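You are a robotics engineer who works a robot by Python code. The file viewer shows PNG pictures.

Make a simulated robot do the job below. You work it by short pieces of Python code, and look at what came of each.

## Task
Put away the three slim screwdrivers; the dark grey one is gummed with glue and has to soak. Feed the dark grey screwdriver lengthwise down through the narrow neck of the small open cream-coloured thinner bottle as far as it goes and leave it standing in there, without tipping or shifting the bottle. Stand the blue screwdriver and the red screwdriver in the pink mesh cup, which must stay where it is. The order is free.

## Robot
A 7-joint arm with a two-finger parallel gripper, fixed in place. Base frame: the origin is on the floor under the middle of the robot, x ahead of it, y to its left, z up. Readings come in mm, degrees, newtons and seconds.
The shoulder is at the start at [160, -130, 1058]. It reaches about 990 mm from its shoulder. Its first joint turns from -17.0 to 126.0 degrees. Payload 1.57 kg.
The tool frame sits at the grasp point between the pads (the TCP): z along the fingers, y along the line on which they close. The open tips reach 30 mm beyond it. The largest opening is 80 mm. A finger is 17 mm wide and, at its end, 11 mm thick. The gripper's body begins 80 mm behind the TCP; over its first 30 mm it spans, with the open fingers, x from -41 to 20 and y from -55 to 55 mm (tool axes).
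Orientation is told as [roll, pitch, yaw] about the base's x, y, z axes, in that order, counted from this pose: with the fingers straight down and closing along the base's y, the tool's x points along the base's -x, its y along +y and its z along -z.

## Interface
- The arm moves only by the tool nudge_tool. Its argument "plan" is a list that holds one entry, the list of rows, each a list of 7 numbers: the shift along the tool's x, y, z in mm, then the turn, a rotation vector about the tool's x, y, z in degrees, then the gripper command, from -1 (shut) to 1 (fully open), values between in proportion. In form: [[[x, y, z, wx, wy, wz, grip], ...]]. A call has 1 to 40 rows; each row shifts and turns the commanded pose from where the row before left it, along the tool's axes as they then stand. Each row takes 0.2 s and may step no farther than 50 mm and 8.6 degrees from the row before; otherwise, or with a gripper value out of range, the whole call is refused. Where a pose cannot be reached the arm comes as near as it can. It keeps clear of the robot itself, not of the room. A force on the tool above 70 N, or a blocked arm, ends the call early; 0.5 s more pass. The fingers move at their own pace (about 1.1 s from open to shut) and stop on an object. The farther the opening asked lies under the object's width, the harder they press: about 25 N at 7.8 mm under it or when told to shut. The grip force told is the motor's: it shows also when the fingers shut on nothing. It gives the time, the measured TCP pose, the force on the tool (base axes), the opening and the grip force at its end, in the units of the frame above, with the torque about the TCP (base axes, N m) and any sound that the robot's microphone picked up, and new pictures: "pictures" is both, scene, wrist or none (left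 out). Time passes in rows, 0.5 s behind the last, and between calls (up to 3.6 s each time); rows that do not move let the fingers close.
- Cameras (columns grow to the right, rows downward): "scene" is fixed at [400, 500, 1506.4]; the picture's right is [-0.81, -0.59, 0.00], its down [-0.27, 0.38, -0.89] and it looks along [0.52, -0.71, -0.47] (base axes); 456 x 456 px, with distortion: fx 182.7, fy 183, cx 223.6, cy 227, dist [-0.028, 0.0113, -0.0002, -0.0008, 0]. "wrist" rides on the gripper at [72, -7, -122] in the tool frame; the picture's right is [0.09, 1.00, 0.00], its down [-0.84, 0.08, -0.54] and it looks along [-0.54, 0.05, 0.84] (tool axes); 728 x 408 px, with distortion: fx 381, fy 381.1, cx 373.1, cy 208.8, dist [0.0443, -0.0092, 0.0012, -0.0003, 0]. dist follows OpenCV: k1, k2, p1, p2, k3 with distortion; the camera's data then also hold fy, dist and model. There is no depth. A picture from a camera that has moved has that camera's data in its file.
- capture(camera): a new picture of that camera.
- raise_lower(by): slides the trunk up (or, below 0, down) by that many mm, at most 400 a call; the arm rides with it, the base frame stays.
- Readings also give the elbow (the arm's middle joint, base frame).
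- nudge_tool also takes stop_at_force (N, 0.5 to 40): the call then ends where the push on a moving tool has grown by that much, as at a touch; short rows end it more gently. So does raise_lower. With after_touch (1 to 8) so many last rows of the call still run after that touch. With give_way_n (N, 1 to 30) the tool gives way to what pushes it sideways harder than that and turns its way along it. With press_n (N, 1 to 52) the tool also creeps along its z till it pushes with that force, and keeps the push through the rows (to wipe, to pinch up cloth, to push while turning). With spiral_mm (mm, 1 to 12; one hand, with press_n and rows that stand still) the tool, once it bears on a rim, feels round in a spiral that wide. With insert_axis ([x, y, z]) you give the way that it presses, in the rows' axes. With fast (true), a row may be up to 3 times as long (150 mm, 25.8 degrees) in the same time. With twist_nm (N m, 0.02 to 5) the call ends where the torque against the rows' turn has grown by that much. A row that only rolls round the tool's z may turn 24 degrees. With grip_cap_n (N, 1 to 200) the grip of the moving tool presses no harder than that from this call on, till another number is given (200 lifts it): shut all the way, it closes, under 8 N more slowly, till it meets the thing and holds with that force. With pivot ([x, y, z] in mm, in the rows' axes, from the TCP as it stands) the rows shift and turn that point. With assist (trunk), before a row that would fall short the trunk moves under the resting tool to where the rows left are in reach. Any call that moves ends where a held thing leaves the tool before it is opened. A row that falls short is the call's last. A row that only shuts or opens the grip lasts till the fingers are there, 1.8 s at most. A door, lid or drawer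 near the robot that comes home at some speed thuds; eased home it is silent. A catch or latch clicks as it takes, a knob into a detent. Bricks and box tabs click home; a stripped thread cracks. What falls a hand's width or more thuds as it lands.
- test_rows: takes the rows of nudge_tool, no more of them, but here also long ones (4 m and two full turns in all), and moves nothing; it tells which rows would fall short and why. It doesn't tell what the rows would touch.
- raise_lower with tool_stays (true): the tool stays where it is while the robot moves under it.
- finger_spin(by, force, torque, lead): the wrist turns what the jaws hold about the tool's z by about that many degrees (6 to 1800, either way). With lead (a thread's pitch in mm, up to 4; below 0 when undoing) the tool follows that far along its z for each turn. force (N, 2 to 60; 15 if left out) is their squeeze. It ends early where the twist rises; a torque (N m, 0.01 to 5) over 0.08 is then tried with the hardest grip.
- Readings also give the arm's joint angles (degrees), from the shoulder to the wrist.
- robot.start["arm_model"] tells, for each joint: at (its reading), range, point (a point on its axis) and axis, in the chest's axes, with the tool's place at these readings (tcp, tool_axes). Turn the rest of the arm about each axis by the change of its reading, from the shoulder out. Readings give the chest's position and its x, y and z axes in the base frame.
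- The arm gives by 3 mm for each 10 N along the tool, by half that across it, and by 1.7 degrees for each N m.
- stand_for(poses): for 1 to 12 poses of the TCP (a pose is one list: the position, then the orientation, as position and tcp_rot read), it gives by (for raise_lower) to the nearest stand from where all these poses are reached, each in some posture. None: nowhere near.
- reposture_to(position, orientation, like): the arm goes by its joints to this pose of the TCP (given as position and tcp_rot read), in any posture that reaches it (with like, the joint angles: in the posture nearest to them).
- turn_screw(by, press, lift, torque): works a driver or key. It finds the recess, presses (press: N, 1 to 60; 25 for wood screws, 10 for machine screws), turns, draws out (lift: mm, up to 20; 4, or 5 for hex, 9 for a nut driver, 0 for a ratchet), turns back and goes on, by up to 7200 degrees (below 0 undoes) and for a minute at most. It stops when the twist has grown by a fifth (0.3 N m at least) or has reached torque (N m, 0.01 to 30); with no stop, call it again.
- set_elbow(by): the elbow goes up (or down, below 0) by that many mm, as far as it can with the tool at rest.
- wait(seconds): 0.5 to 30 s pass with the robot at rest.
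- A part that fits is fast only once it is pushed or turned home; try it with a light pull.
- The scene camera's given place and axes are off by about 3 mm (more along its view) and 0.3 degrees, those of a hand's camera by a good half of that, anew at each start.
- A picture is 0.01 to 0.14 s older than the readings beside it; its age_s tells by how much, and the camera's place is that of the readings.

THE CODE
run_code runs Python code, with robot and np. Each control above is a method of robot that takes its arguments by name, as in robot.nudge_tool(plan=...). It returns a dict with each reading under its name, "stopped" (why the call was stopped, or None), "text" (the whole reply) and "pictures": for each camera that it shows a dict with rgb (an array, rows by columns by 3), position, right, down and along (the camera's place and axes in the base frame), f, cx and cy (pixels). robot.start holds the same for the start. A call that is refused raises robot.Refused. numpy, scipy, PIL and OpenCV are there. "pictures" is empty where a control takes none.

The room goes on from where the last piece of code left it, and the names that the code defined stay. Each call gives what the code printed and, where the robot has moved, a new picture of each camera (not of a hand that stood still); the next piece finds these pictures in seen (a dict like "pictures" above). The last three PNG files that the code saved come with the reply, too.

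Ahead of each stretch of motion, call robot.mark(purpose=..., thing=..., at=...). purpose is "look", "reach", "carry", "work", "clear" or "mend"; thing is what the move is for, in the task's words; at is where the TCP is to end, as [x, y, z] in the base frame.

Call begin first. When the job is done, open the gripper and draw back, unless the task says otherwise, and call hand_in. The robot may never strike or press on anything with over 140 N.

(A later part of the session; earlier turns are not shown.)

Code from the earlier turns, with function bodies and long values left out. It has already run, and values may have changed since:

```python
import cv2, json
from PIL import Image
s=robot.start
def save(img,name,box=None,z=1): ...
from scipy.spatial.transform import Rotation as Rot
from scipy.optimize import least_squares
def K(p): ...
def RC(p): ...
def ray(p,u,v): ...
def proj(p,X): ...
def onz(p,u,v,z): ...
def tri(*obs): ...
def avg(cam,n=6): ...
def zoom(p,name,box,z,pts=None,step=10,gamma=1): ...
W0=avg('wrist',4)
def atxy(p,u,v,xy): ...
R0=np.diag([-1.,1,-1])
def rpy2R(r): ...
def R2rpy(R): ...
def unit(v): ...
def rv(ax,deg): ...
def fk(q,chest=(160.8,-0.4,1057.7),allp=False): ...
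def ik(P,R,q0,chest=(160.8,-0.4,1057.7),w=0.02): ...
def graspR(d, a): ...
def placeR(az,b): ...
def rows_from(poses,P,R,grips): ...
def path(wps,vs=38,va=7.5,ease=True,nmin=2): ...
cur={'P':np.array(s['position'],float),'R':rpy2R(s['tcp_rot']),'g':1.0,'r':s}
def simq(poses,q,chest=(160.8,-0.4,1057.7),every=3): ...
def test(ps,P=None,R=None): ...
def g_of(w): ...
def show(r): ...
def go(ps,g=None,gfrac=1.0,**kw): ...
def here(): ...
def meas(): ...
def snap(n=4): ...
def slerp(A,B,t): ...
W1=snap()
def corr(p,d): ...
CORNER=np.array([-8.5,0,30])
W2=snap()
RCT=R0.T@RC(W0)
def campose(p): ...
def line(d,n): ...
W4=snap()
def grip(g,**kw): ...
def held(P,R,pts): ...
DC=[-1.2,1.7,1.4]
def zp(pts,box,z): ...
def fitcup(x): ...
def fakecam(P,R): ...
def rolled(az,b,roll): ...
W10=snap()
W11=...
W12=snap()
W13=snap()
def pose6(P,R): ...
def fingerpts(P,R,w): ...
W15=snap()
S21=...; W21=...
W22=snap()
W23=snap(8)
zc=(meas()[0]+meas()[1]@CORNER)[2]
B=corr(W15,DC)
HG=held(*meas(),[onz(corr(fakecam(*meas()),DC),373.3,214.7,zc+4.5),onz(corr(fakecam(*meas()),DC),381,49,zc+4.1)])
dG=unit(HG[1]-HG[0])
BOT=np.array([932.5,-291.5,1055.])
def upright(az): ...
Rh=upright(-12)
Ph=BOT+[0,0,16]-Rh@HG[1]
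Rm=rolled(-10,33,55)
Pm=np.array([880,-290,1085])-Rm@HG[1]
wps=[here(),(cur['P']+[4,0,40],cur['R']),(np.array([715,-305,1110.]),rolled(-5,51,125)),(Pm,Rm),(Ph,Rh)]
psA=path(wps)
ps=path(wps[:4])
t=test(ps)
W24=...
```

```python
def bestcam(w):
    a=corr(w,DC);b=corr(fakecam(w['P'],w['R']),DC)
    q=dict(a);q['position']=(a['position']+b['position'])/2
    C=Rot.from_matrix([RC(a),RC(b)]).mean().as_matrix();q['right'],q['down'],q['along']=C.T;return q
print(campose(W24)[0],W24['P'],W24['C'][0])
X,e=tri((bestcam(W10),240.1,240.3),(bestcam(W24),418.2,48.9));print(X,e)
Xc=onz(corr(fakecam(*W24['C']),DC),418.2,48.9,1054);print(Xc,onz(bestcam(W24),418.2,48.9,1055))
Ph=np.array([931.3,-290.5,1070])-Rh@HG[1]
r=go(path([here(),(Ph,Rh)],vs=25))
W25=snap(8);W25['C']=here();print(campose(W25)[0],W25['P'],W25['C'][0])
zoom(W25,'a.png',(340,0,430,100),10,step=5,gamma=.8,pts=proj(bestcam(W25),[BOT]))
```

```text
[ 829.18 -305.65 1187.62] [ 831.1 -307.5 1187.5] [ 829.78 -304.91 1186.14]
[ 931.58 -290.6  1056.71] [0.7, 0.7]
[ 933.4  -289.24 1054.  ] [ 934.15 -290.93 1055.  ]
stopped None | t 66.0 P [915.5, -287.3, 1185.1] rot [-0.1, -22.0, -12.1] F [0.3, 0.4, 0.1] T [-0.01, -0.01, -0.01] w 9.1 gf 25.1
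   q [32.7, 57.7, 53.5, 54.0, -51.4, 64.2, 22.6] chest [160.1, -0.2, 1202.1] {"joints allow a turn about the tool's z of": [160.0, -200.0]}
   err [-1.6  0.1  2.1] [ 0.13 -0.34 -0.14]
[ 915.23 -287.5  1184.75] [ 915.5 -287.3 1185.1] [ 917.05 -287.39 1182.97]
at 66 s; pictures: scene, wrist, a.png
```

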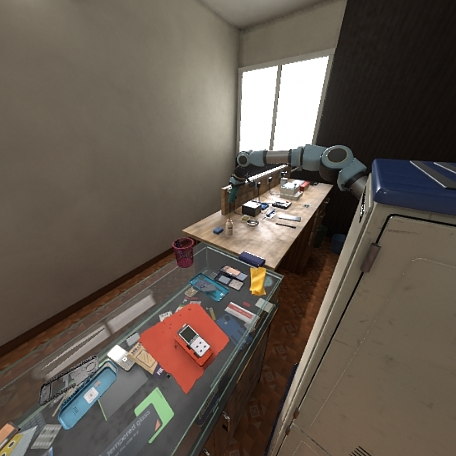

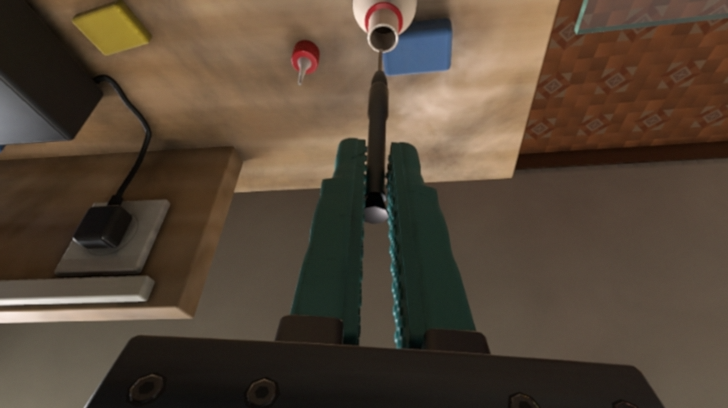

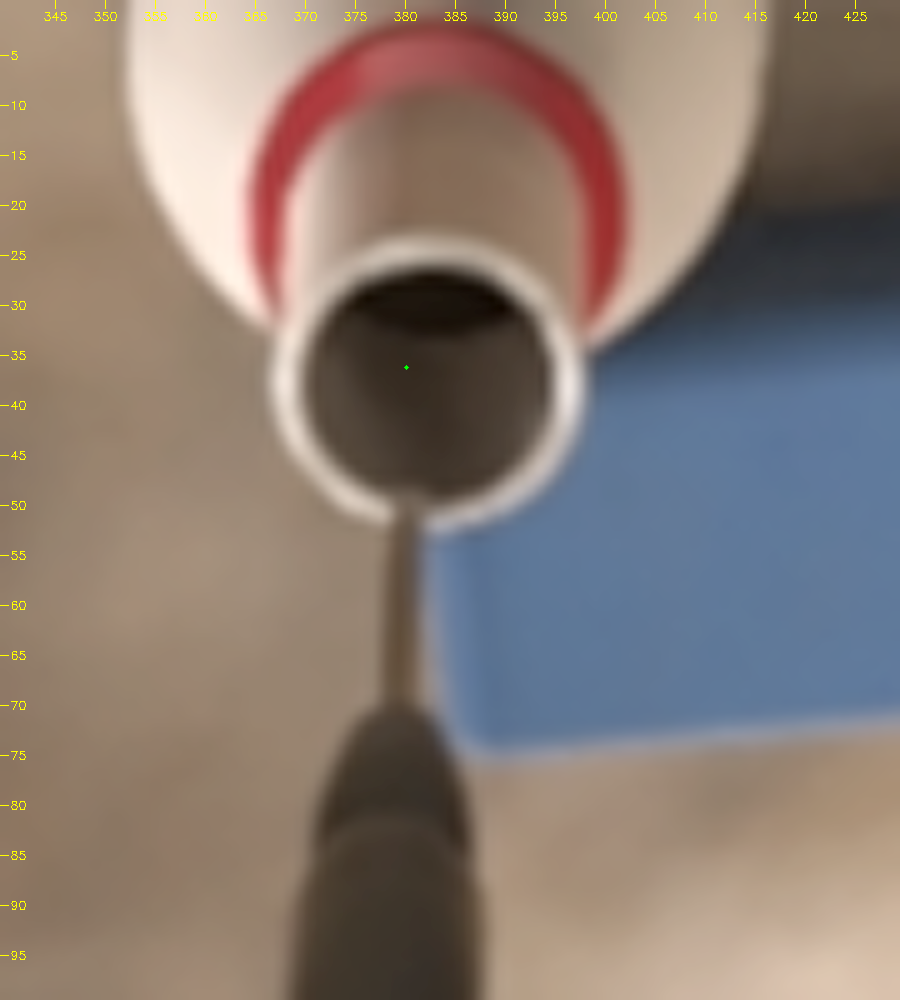

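```python
from scipy.ndimage import map_coordinates, gaussian_filter1d
def ring(w,c,r0=5,r1=12,skip=None):
    cam=bestcam(w);g=(w['rgb'].astype(float)/255).mean(2)**2.2
    rs=np.arange(r0,r1,.05);inner=[];ridge=[]
    for a in np.radians(np.arange(0,360,8)):
        pts=proj(cam,c+np.outer(rs,[np.cos(a),np.sin(a),0]))
        if skip and skip(*pts[len(rs)//2]): continue
        v=gaussian_filter1d(map_coordinates(g,[pts[:,1],pts[:,0]],order=3),4)
        i=np.argmax(np.gradient(v)[:int((9.3-r0)/.05)]);inner.append(pts[i])
        j=i+np.argmax(v[i:i+45]);ridge.append(pts[j])
    return np.array(inner),np.array(ridge)
def circ(cam,pts,z):
    X=np.array([onz(cam,u,v,z)[:2] for u,v in pts])
    o=least_squares(lambda x:np.linalg.norm(X-x[:2],axis=1)-x[2],[*X.mean(0),8],loss='soft_l1',f_scale=.15);return o.x,o.fun.std()
V=[(W10,(240.1,240.3),None),(W24,(418.2,48.9),None),(W25,(382.2,37.9),lambda u,v:v>44 and abs(u-380.3)<4)]
X,e=tri(*[(bestcam(w),*uv) for w,uv,_ in V]);print(X,e)
RG=[]
for w,uv,sk in V:
    c=onz(bestcam(w),*uv,X[2]);i_,r_=ring(w,c,skip=sk);RG.append((w,i_,r_))
    print(circ(bestcam(w),i_,X[2]),circ(bestcam(w),r_,X[2]))
print(tri((bestcam(W10),240.1,240.3),(bestcam(W25),382.2,37.9)),tri((bestcam(W24),418.2,48.9),(bestcam(W25),382.2,37.9)))
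T0=corr(fakecam(np.zeros(3),np.eye(3)),DC)
print('held proj',proj(T0,HG))
zoom(W25,'a.png',(350,120,410,235),9,step=5,gamma=.6,pts=proj(T0,[HG[0]+(HG[1]-HG[0])*t for t in np.linspace(0,1,12)]))
zoom(W25,'b.png',(350,10,410,125),9,step=5,gamma=.6,pts=np.r_[proj(T0,[HG[0]+(HG[1]-HG[0])*t for t in np.linspace(0,1,12)]),RG[2][1]])
```

```text
[ 932.   -290.53 1056.68] [1.0, 0.4, 0.6]
(array([ 930.94, -290.46,    7.41]), np.float64(0.255934228857577)) (array([ 931.02, -290.45,    8.87]), np.float64(0.35504830172092744))
(array([ 932.6 , -290.72,    7.68]), np.float64(0.09071812092029519)) (array([ 932.6 , -290.79,    8.57]), np.float64(0.1187711554454256))
(array([ 932.89, -290.23,    7.84]), np.float64(0.058133274624102386)) (array([ 932.88, -290.25,    8.54]), np.float64(0.3333382439447658))
(array([ 931.93, -290.63, 1056.46]), [0.8, 0.8]) (array([ 932.45, -290.32, 1056.89]), [0.1, 0.1])
held proj [[373.29 214.67]
 [380.99  48.98]]
at 66 s; pictures: a.png, b.png
```

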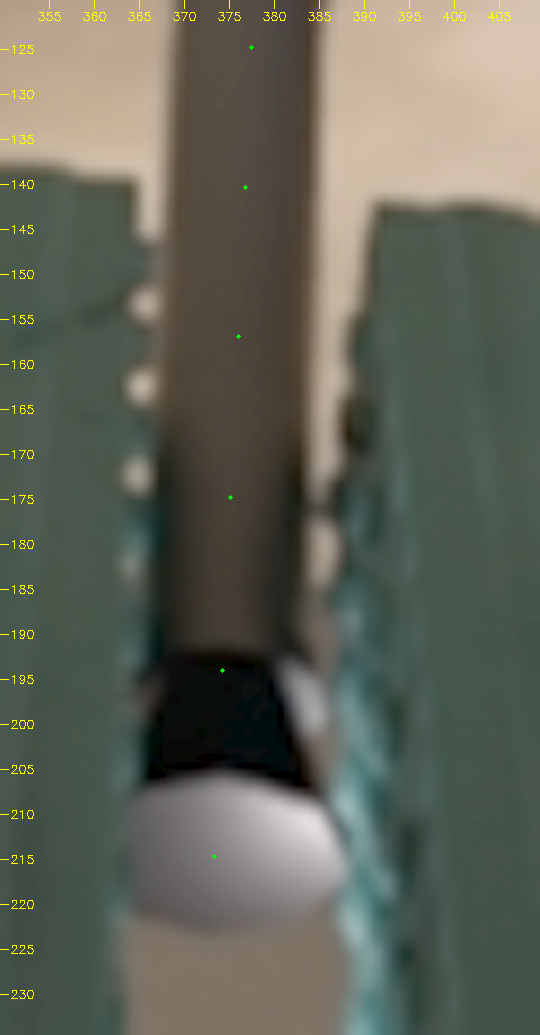

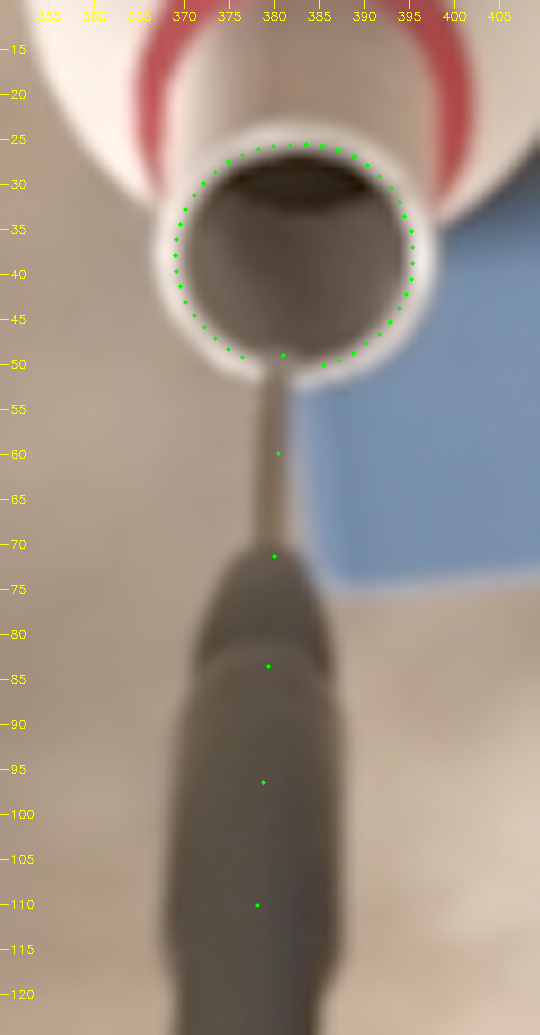

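```python
def alongray(Xt,uv):
    o,d=ray(T0,*uv);return o+d*np.dot(Xt-o,d)
HG=np.array([alongray(HG[0],(373.9,214.5)),alongray(HG[1],(380.2,49))]);dG=unit(HG[1]-HG[0]);print(HG)
def toolpose(w):
    P,R=campose(w);return (P+w['P'])/2,Rot.from_matrix([R,w['R']]).mean().as_matrix()
def offset(w,N):
    P,R=toolpose(w);tip=P+R@HG[1];d=R@dG;a=tip+d*(N[2]-tip[2])/d[2]
    print('tip',tip,'depth',round(N[2]-tip[2],1),'lean deg',np.degrees(d[:2]),'neck-axis',(N-a)[:2]);return N-a,d,tip
ZN=1056.7
N=np.array([*circ(bestcam(W25),RG[2][1],ZN)[0][:2],ZN])
off,d,tip=offset(W25,N)
dR=Rot.from_rotvec(np.cross(d,[0,0,-1.])).as_matrix()
tipc=cur['P']+cur['R']@HG[1]
Rn=dR@cur['R'];sh=np.array([*(N-tip)[:2],0])
P1=tipc+sh+[0,0,-8]-Rn@HG[1];P2=tipc+sh+[0,0,(ZN-14)-tip[2]]-Rn@HG[1]
robot.mark(purpose='work',thing='dark grey screwdriver into the thinner bottle',at=[*map(float,P2-[0,0,64])])
r=go(path([here(),(P1,Rn),(P2,Rn)],vs=7))
W26=snap(8);W26['C']=here();print(campose(W26)[0],W26['P'],W26['C'][0])
offset(W26,N)
zoom(W26,'a.png',(340,10,430,110),10,step=5,gamma=.8,pts=proj(bestcam(W26),[N]))
```

```text
[[-14.01   0.14   4.06]
 [ 28.18   0.04 110.36]]
tip [ 930.06 -290.74 1072.03] depth -15.3 lean deg [ 0.24 -0.21] neck-axis [2.76 0.57]
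stopped None | t 67.8 P [919.8, -289.2, 1155.9] rot [0.4, -21.5, -12.3] F [0.5, 0.3, 0.0] T [0.0, 0.01, -0.01] w 9.1 gf 24.9
   q [32.4, 59.6, 52.2, 54.5, -51.5, 62.0, 22.9] chest [160.1, -0.2, 1202.1] {"joints allow a turn about the tool's z of": [190.0, -200.0]}
   err [-0.6 -1.9  2.2] [ 0.48 -0.18 -0.16]
[ 919.17 -289.14 1155.34] [ 919.8 -289.2 1155.9] [ 920.35 -287.28 1153.71]
tip [ 933.49 -291.61 1042.61] depth 14.1 lean deg [-0.11  0.25] neck-axis [-0.63  1.45]
at 68 s; pictures: scene, wrist, a.png
```

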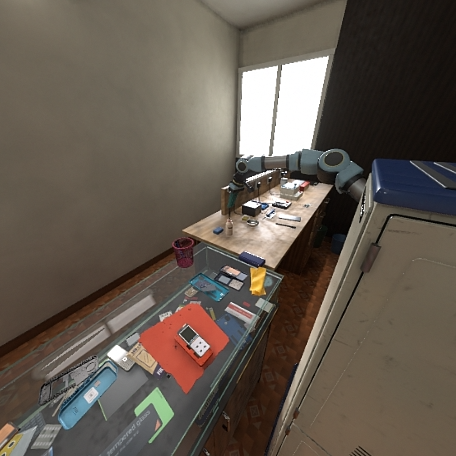

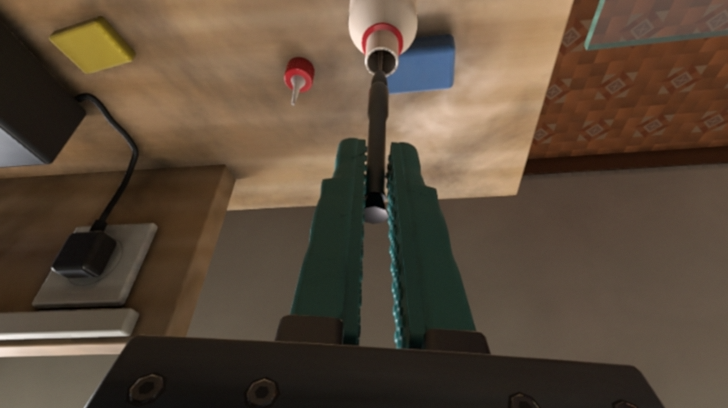

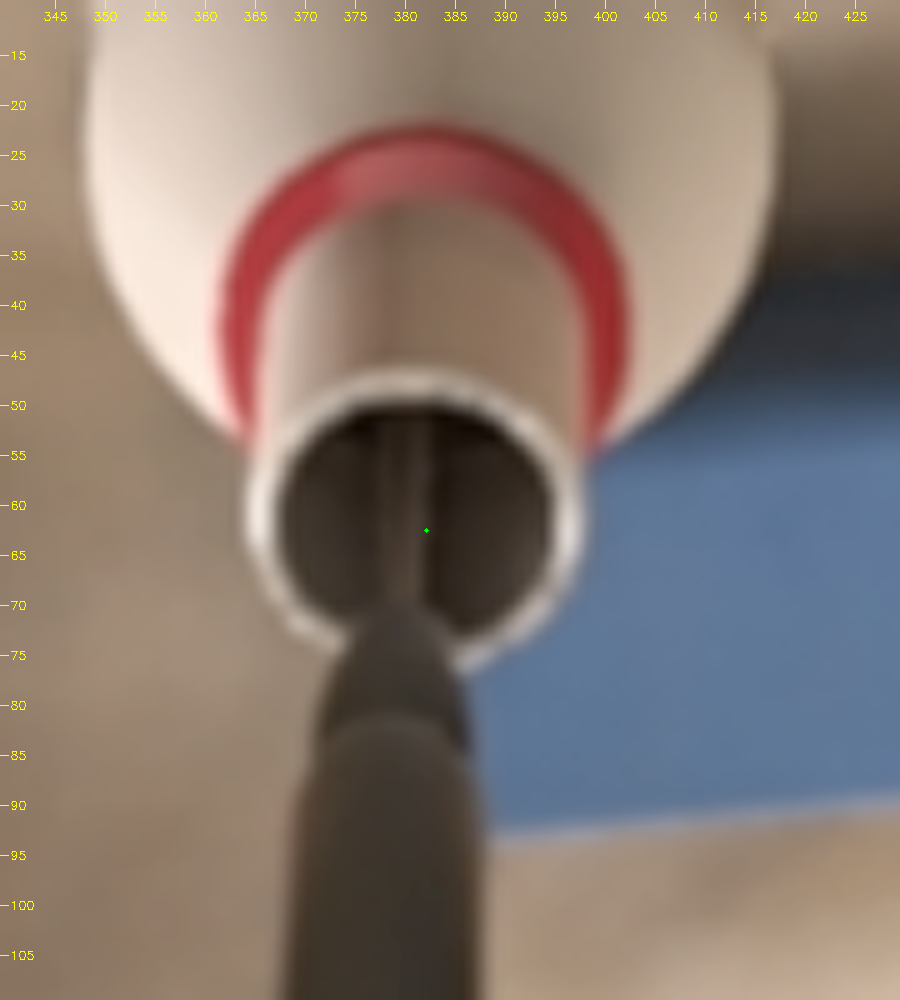

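```python
axp=proj(T0,HG)
def mskip(vc,hw):
    return lambda u,v: v>vc-2 and abs(u-np.interp(v,axp[::-1,1],axp[::-1,0]))<hw
def measure(w,uv,hw=9):
    c=onz(bestcam(w),*uv,ZN);i_,r_=ring(w,c,r0=6,skip=mskip(uv[1],hw))
    ci,cr=circ(bestcam(w),i_,ZN),circ(bestcam(w),r_,ZN);print(ci,cr)
    Nn=np.array([*ci[0][:2],ZN]);w['ring']=(i_,r_)
    return offset(w,Nn)
off,d,tip=measure(W26,(380.8,61.8))
X,e=tri((bestcam(W10),240.1,240.3),(bestcam(W24),418.2,48.9),(bestcam(W25),382.2,37.9),(bestcam(W26),380.8,61.8));print(X,e)
# joint fit of camera mount and pose noise, as a check on the depth of the mouth along the view
obs={'neck':[(W10,240.1,240.3,.3),(W24,418.2,48.9,.3),(W25,382.2,38.1,.3),(W26,380.8,62.0,.3)],
'gcap':[(W0,150,148.2,1),(W11,125,235,.6),(W13,47,194,.7),(W15,177,323.5,.7),(W21,367.8,258.7,.5),(W22,375,213.7,.5)],
'gtip':[(W0,168,216.7,1),(W11,197.8,90,.6),(W13,160,27,.6),(W15,223.5,190.7,.6),(W21,374.3,99.5,.6),(W22,380.2,48.3,.6)],
'rcap':[(W0,55.5,140,1),(W11,365.3,254,.5),(W12,369.5,223.7,.5),(W13,371,218.3,.5)],
'rtip':[(W0,84,210.7,1),(W11,375,107.3,.5),(W12,378.3,55,.5),(W13,379.4,49.5,.5)],
'bcap':[(W0,528.7,141.2,1),(W1,361.3,200.5,.7),(W2,367.3,211.3,.7),(W4,372.7,209.5,.7)],
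'bnose':[(W0,460.7,134.8,1),(W1,375.6,42.5,.7),(W2,386,4,.7)]}
W0['P']=np.array(s['position']);W0['R']=R0
views=[];[views.append(o[0]) for L in obs.values() for o in L if not any(o[0] is v for v in views)]
vi=lambda w:[i for i,v in enumerate(views) if v is w][0]
TP=[toolpose(w) for w in views];names=list(obs)
X0=np.array([tri(*[(bestcam(w),u,v) for w,u,v,_ in obs[n]])[0] for n in names])
fing=[(35.8,(332.7,136),(422,143.8)),(29.6,(340.3,136.5),(414.5,143)),(23.3,(348.3,137.7),(407.7,143)),(9.1,(365,139),(391,141.7)),(79.8,(281,133),(474,149))]
def mk(P,R,x):
    p=dict(W0);p['position']=P+R@(np.array([72,-7,-122])+RCT@x[:3]);p['right'],p['down'],p['along']=(R@RCT@Rot.from_rotvec(np.radians(x[3:6])).as_matrix()).T;return p
def unpack(x):
    Xs=x[9:9+3*len(names)].reshape(-1,3);dv=x[9+3*len(names):].reshape(-1,6)
    return Xs,dv,[(P+d_[:3],Rot.from_rotvec(np.radians(d_[3:])).as_matrix()@R) for (P,R),d_ in zip(TP,dv)]
def ba(x):
    Xs,dv,ps_=unpack(x);cams=[mk(P,R,x) for P,R in ps_]
    e=[x[:3]/2,x[3:6]/.2,(dv/[.7,.7,.6,.12,.12,.12]).ravel(),(x[6:9]-[8.5,1,30])/[.7,.5,.7]]
    for n,X in zip(names,Xs):
        for w,u,v,sg in obs[n]: e.append((proj(cams[vi(w)],X)[0]-[u,v])/sg)
    c=mk(np.zeros(3),np.eye(3),x)
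    for wd,a,b in fing: e.append((proj(c,[[x[6],-wd/2-x[7],x[8]],[x[6],wd/2+x[7],x[8]]])-[a,b]).ravel()/.7)
    e.append((Xs[1:,2]-Xs[1:,2].mean())/.4)
    return np.concatenate(e)
o=least_squares(ba,np.r_[DC,0,0,0,8.5,1,30,X0.ravel(),np.zeros(6*len(views))])
Xs,dv,ps_=unpack(o.x);print('mount',o.x[:9],'rms',np.sqrt((o.fun**2).mean()));print(dict(zip(names,Xs.round(1).tolist())))
def rel(x):
    Xs,dv,ps_=unpack(x);H=held(*ps_[vi(W22)],Xs[1:3]);c=mk(np.zeros(3),np.eye(3),x)
    for k,uv in enumerate(((373.9,214.5),(380.2,49))):
        o_,d_=ray(c,*uv);H[k]=o_+d_*(np.dot(H[k]-o_,d_)+.25)
    P,R=ps_[vi(W26)];t=P+R@H[1];d_=R@unit(H[1]-H[0]);a=t+d_*(Xs[0][2]-t[2])/d_[2]
    return np.r_[(Xs[0]-a)[:2],Xs[0][2]-t[2],np.degrees(d_[:2])]
C=np.linalg.inv(o.jac.T@o.jac);J=np.array([(rel(o.x+1e-3*v)-rel(o.x))/1e-3 for v in np.eye(len(o.x))]).T
print('neck-axis, depth, lean',rel(o.x),'+-',np.sqrt(np.diag(J@C@J.T)))
```

```text
(array([ 932.59, -290.9 ,    7.92]), np.float64(0.06941957809533954)) (array([ 932.59, -290.92,    8.61]), np.float64(0.3707838748660668))
tip [ 933.49 -291.61 1042.61] depth 14.1 lean deg [-0.11  0.25] neck-axis [-0.92  0.78]
[ 932.22 -290.69 1056.54] [1.1, 0.4, 0.6, 0.3]
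mount [-0.65  0.11  1.49  0.02 -0.13 -0.06  8.32  0.95 30.06] rms 0.36601434903028873
{'neck': [932.1, -290.4, 1054.8], 'gcap': [604.3, -310.7, 956.5], 'gtip': [718.4, -310.7, 956.1], 'rcap': [604.6, -430.2, 956.4], 'rtip': [718.7, -429.9, 956.4], 'bcap': [547.4, 197.1, 956.4], 'bnose': [545.9, 104.6, 956.4]}
neck-axis, depth, lean [-0.17  0.66 12.76  0.05  0.12] +- [1.1  0.23 1.7  0.25 0.17]
at 68 s; pictures: none, as the robot has not moved
```

```python
P,R=here()
r=go(path([here(),(P+[-0.55,0.7,-8],R),(P+[-0.55,0.8,-30],R)],vs=5),stop_at_force=2.5)
W27=snap(8);W27['C']=here();print(campose(W27)[0],W27['P'],W27['C'][0])
N=np.array([932.6,-290.6,ZN])
zoom(W27,'a.png',(335,35,425,135),10,step=5,gamma=.7,pts=proj(bestcam(W27),[N]))
uv=proj(bestcam(W27),N)[0]
off,d,tip=measure(W27,uv,12)
```

```text
time_s: 69.2
position: [919.4, -287.1, 1147.5]
tcp_rot: [0.4, -21.5, -12.3]
force: [-0.3, -0.9, 1.7]
wrist_torque: [-0.01, 0.03, -0.02]
gripper_width: 9.1
grasp_force: 24.6
joint angles: [32.6, 59.6, 51.7, 55.9, -51.6, 60.7, 23.7]
elbow: [480.5, -296.4, 1387.4]
joints allow a turn about the tool's z of: [190.0, -200.0]
trunk travel left (down, up): [-778.0, 12.0]
chest position: [160.1, -0.2, 1202.1]
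chest axes: [[1.0, 0.0, -0.0007], [0.0, 1.0, 0.0001], [0.0007, -0.0001, 1.0]]
stopped in row 5: the force on the tool changed by as much as was asked; the commanded pose now lies on the row's line, as far along as the tool got
stopped stopped in row 5: the force on the tool changed by as much as was asked; the commanded pose now lies on the row's line, as far along as the tool got | t 69.2 P [919.4, -287.1, 1147.5] rot [0.4, -21.5, -12.3] F [-0.3, -0.9, 1.7] T [-0.01, 0.03, -0.02] w 9.1 gf 24.6
   q [32.6, 59.6, 51.7, 55.9, -51.6, 60.7, 23.7] chest [160.1, -0.2, 1202.1] {"joints allow a turn about the tool's z of": [190.0, -200.0], 'stopped in row 5': "the force on the tool changed by as much as was asked; the commanded pose now lies on the row's line, as far along as the tool got"}
   err [-0.4 -0.6 23.8] [ 0.48 -0.18 -0.16]
[ 918.44 -286.98 1147.39] [ 919.4 -287.1 1147.5] [ 919.4 -287.1 1147.5]
(array([ 933.3 , -289.8 ,    7.99]), np.float64(0.10011075139963642)) (array([ 933.27, -289.75,    8.68]), np.float64(0.4590413327842982))
tip [ 932.91 -289.39 1034.44] depth 22.3 lean deg [-0.12  0.3 ] neck-axis [ 0.34 -0.29]
at 69 s; pictures: scene, wrist, a.png
```

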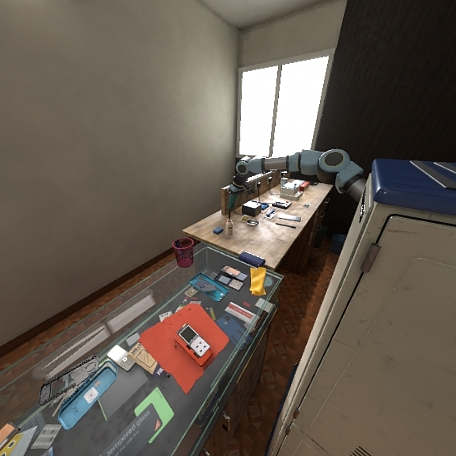

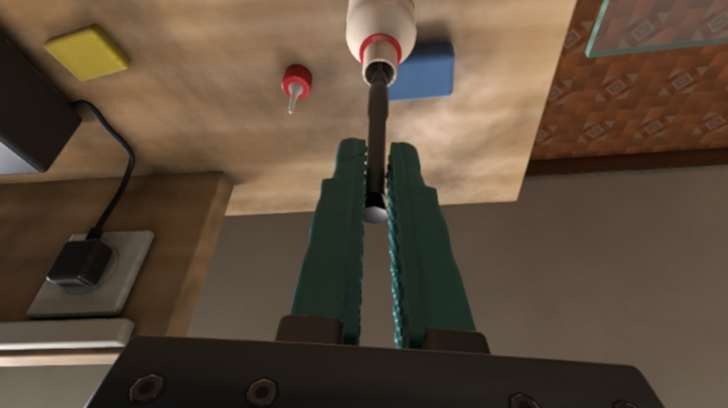

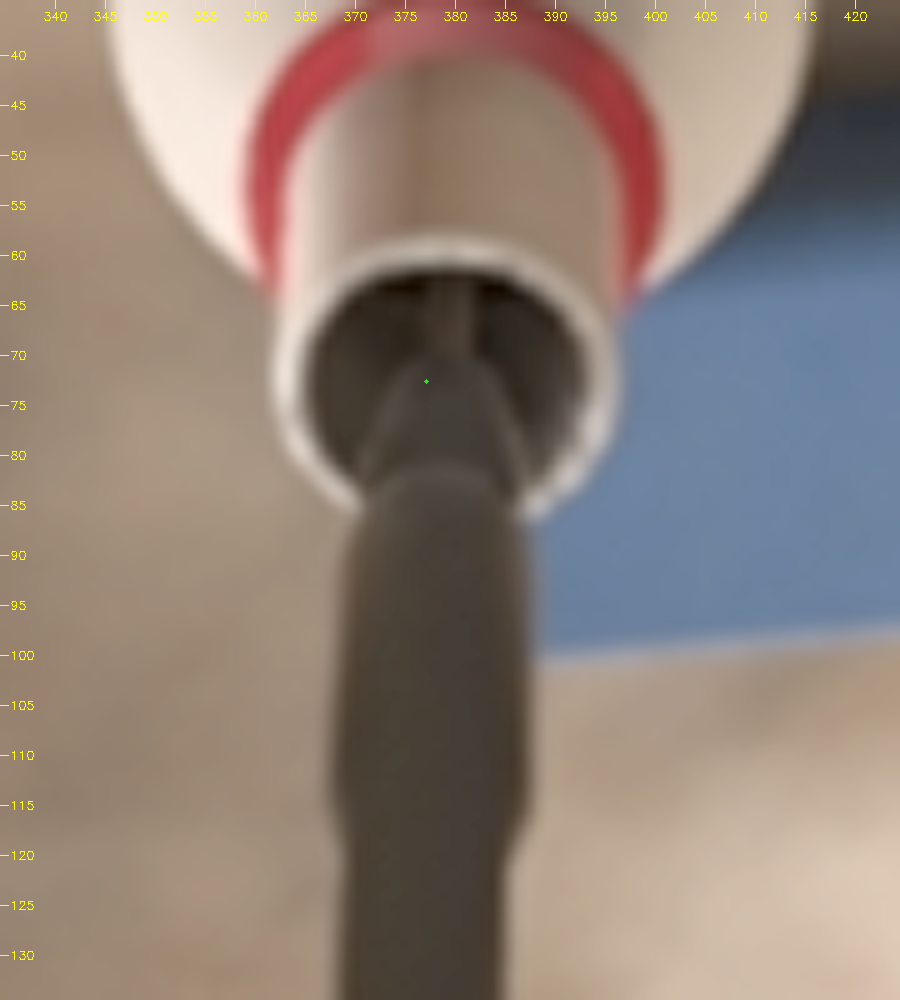

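```python
r=robot.wait(seconds=1.0);print(r['text'])
W28=snap(12)
def strip(ws,box,z,g):
    x0,y0,x1,y1=box
    return np.concatenate([(255*(cv2.resize(w['rgb'][y0:y1,x0:x1],None,fx=z,fy=z,interpolation=cv2.INTER_CUBIC)/255.)**g).astype(np.uint8) for w in ws],1)
Image.fromarray(strip([W25,W26,W28],(355,15,405,125),9,.5)).save('a.png')
Image.fromarray(strip([W25,W26,W28],(355,105,405,230),8,.6)).save('b.png')
S28=avg('scene',16)
zoom(S28,'c.png',(212,185,252,242),18,step=5,gamma=.8)
```

```text
time_s: 70.2
position: [919.3, -287.0, 1147.5]
tcp_rot: [0.4, -21.5, -12.3]
force: [-1.0, 0.2, 0.9]
mean force: [0.22, -0.33, 0.32]
wrist_torque: [0.0, -0.02, 0.0]
gripper_width: 9.1
grasp_force: 25.3
joint angles: [32.6, 59.6, 51.7, 55.9, -51.6, 60.7, 23.7]
elbow: [480.5, -296.4, 1387.4]
trunk travel left (down, up): [-778.0, 12.0]
chest position: [160.1, -0.2, 1202.1]
chest axes: [[1.0, 0.0, -0.0007], [0.0, 1.0, 0.0001], [0.0007, -0.0001, 1.0]]
at 70 s; pictures: scene, wrist, a.png, b.png, c.png
```

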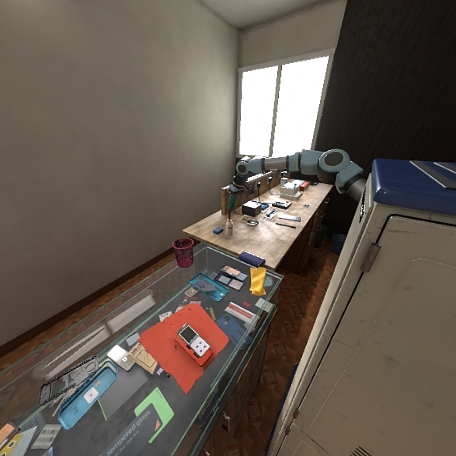

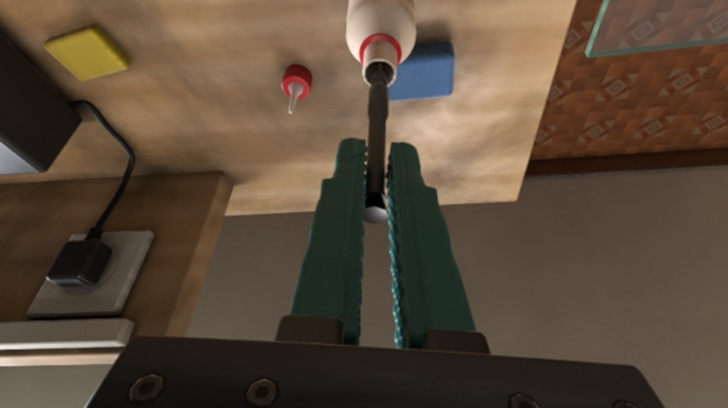

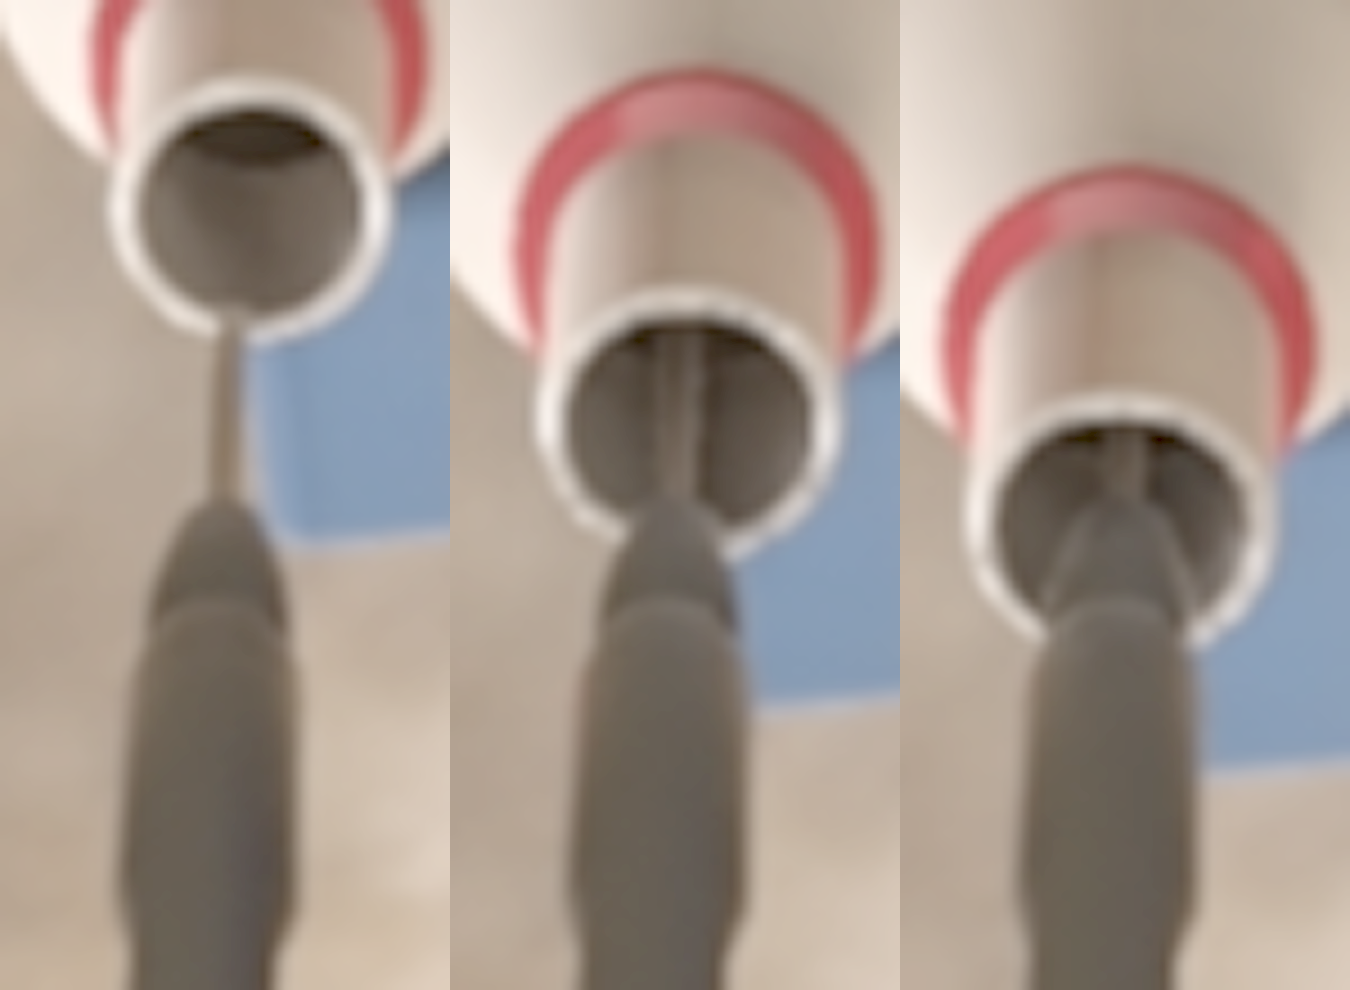

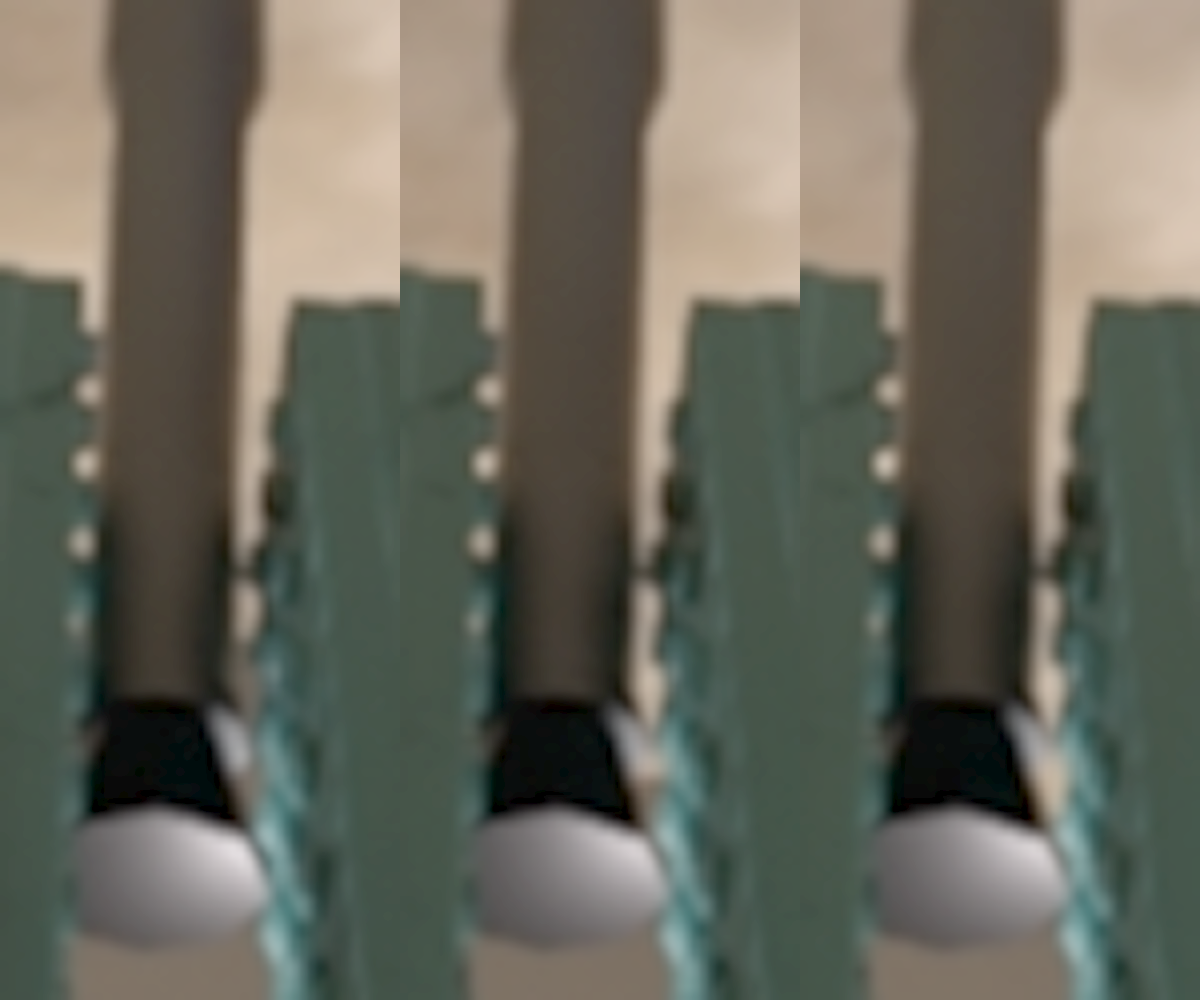

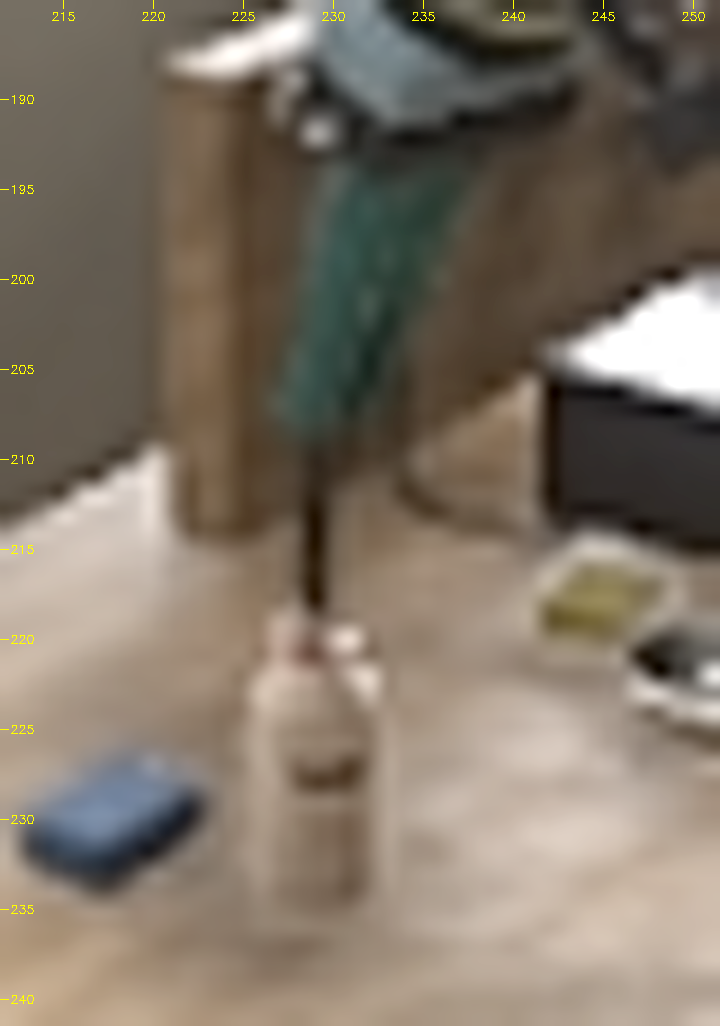

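```python
XM=o.x[:9].copy()
def camx(w): return mk(*toolpose(w),XM)
def ortho(w,cam,z,xr=(590,1250),yr=(-680,-150),res=.75):
    xs=np.arange(*xr,res);ys=np.arange(*yr,res);GX,GY=np.meshgrid(xs,ys)
    Pn=np.c_[GX.ravel(),GY.ravel(),np.full(GX.size,z)];c=(Pn-cam['position'])@RC(cam)
    x=c[:,0]/c[:,2];y=c[:,1]/c[:,2];r2=x*x+y*y;k1,k2,p1,p2,_=cam['dist'];f=1+k1*r2+k2*r2*r2
    u=cam['f']*(x*f+2*p1*x*y+p2*(r2+2*x*x))+cam['cx'];v=cam['fy']*(y*f+p1*(r2+2*y*y)+2*p2*x*y)+cam['cy']
    bad=(c[:,2]<10)|(r2>1.6);u[bad]=-50
    return cv2.remap(w['rgb'],u.reshape(GX.shape).astype(np.float32),v.reshape(GX.shape).astype(np.float32),cv2.INTER_CUBIC)
ims=[ortho(w,camx(w),951,res=1) for w in (W10,W15,W24,W25,W28,W21)]
Image.fromarray(np.concatenate([np.concatenate(ims[i:i+2],1) for i in (0,2,4)],0)).save('a.png')
def hp(im):
    g=np.log(im.astype(np.float32).mean(2)+5);return cv2.GaussianBlur(g,(0,0),1.2)-cv2.GaussianBlur(g,(0,0),8)
h=[np.clip(128+hp(i)*2500,0,255).astype(np.uint8) for i in ims]
Image.fromarray(np.concatenate([np.concatenate(h[i:i+2],1) for i in (0,2,4)],0)).save('b.png')
print(S21['rgb'][214:223,224:235].mean(2).round().astype(int));print(S28['rgb'][208:223,224:235].mean(2).round().astype(int))
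```

```text
[[ 60  46  55  73  82  84  79  78  76  82  90]
 [ 91  80  86  86  79  79  77  82  85  90 100]
 [119  99  87  85  77  76  76  87  96 106 116]
 [113  99  91  89  78  64  82  96 105 113 118]
 [115 104  99  95  94  43 123 115 108 115 121]
 [116 108 107 150 145 105 101 111 114 118 116]
 [118 115 110 157 132  97 146 204 109 112 109]
 [121 115 104 155 108  73 106 130  98 109 112]
 [118 104 151 188 159 133 108 161 192 123 127]]
[[ 70  50  48  51  53  44  43  32  41  35  36]
 [ 72  46  45  46  45  35  35  31  42  39  39]
 [ 71  45  44  46  43  26  33  32  43  44  55]
 [ 68  48  49  51  46  27  33  46  59  61  47]
 [ 71  48  51  51  43  23  49  72  75  71  40]
 [ 70  46  45  53  48  11  55  81  76  80  73]
 [ 59  47  57  80  70  10  63  85  81  85  92]
 [ 91  82  88  92  67  12  68  88  87  93 102]
 [119 100  90  90  66  21  71  91 100 109 117]
 [114 100  94  93  66  15  76 102 107 114 117]
 [114 104 100  99  99  21  83 108 110 115 120]
 [115 109 108 151 132  82  96 114 115 117 114]
 [117 116 113 156 120  84 158 208 110 112 108]
 [120 118 107 150 102  66 112 134  99 108 112]
 [117 106 150 181 156 130 108 164 198 123 126]]
at 70 s; pictures: a.png, b.png
```

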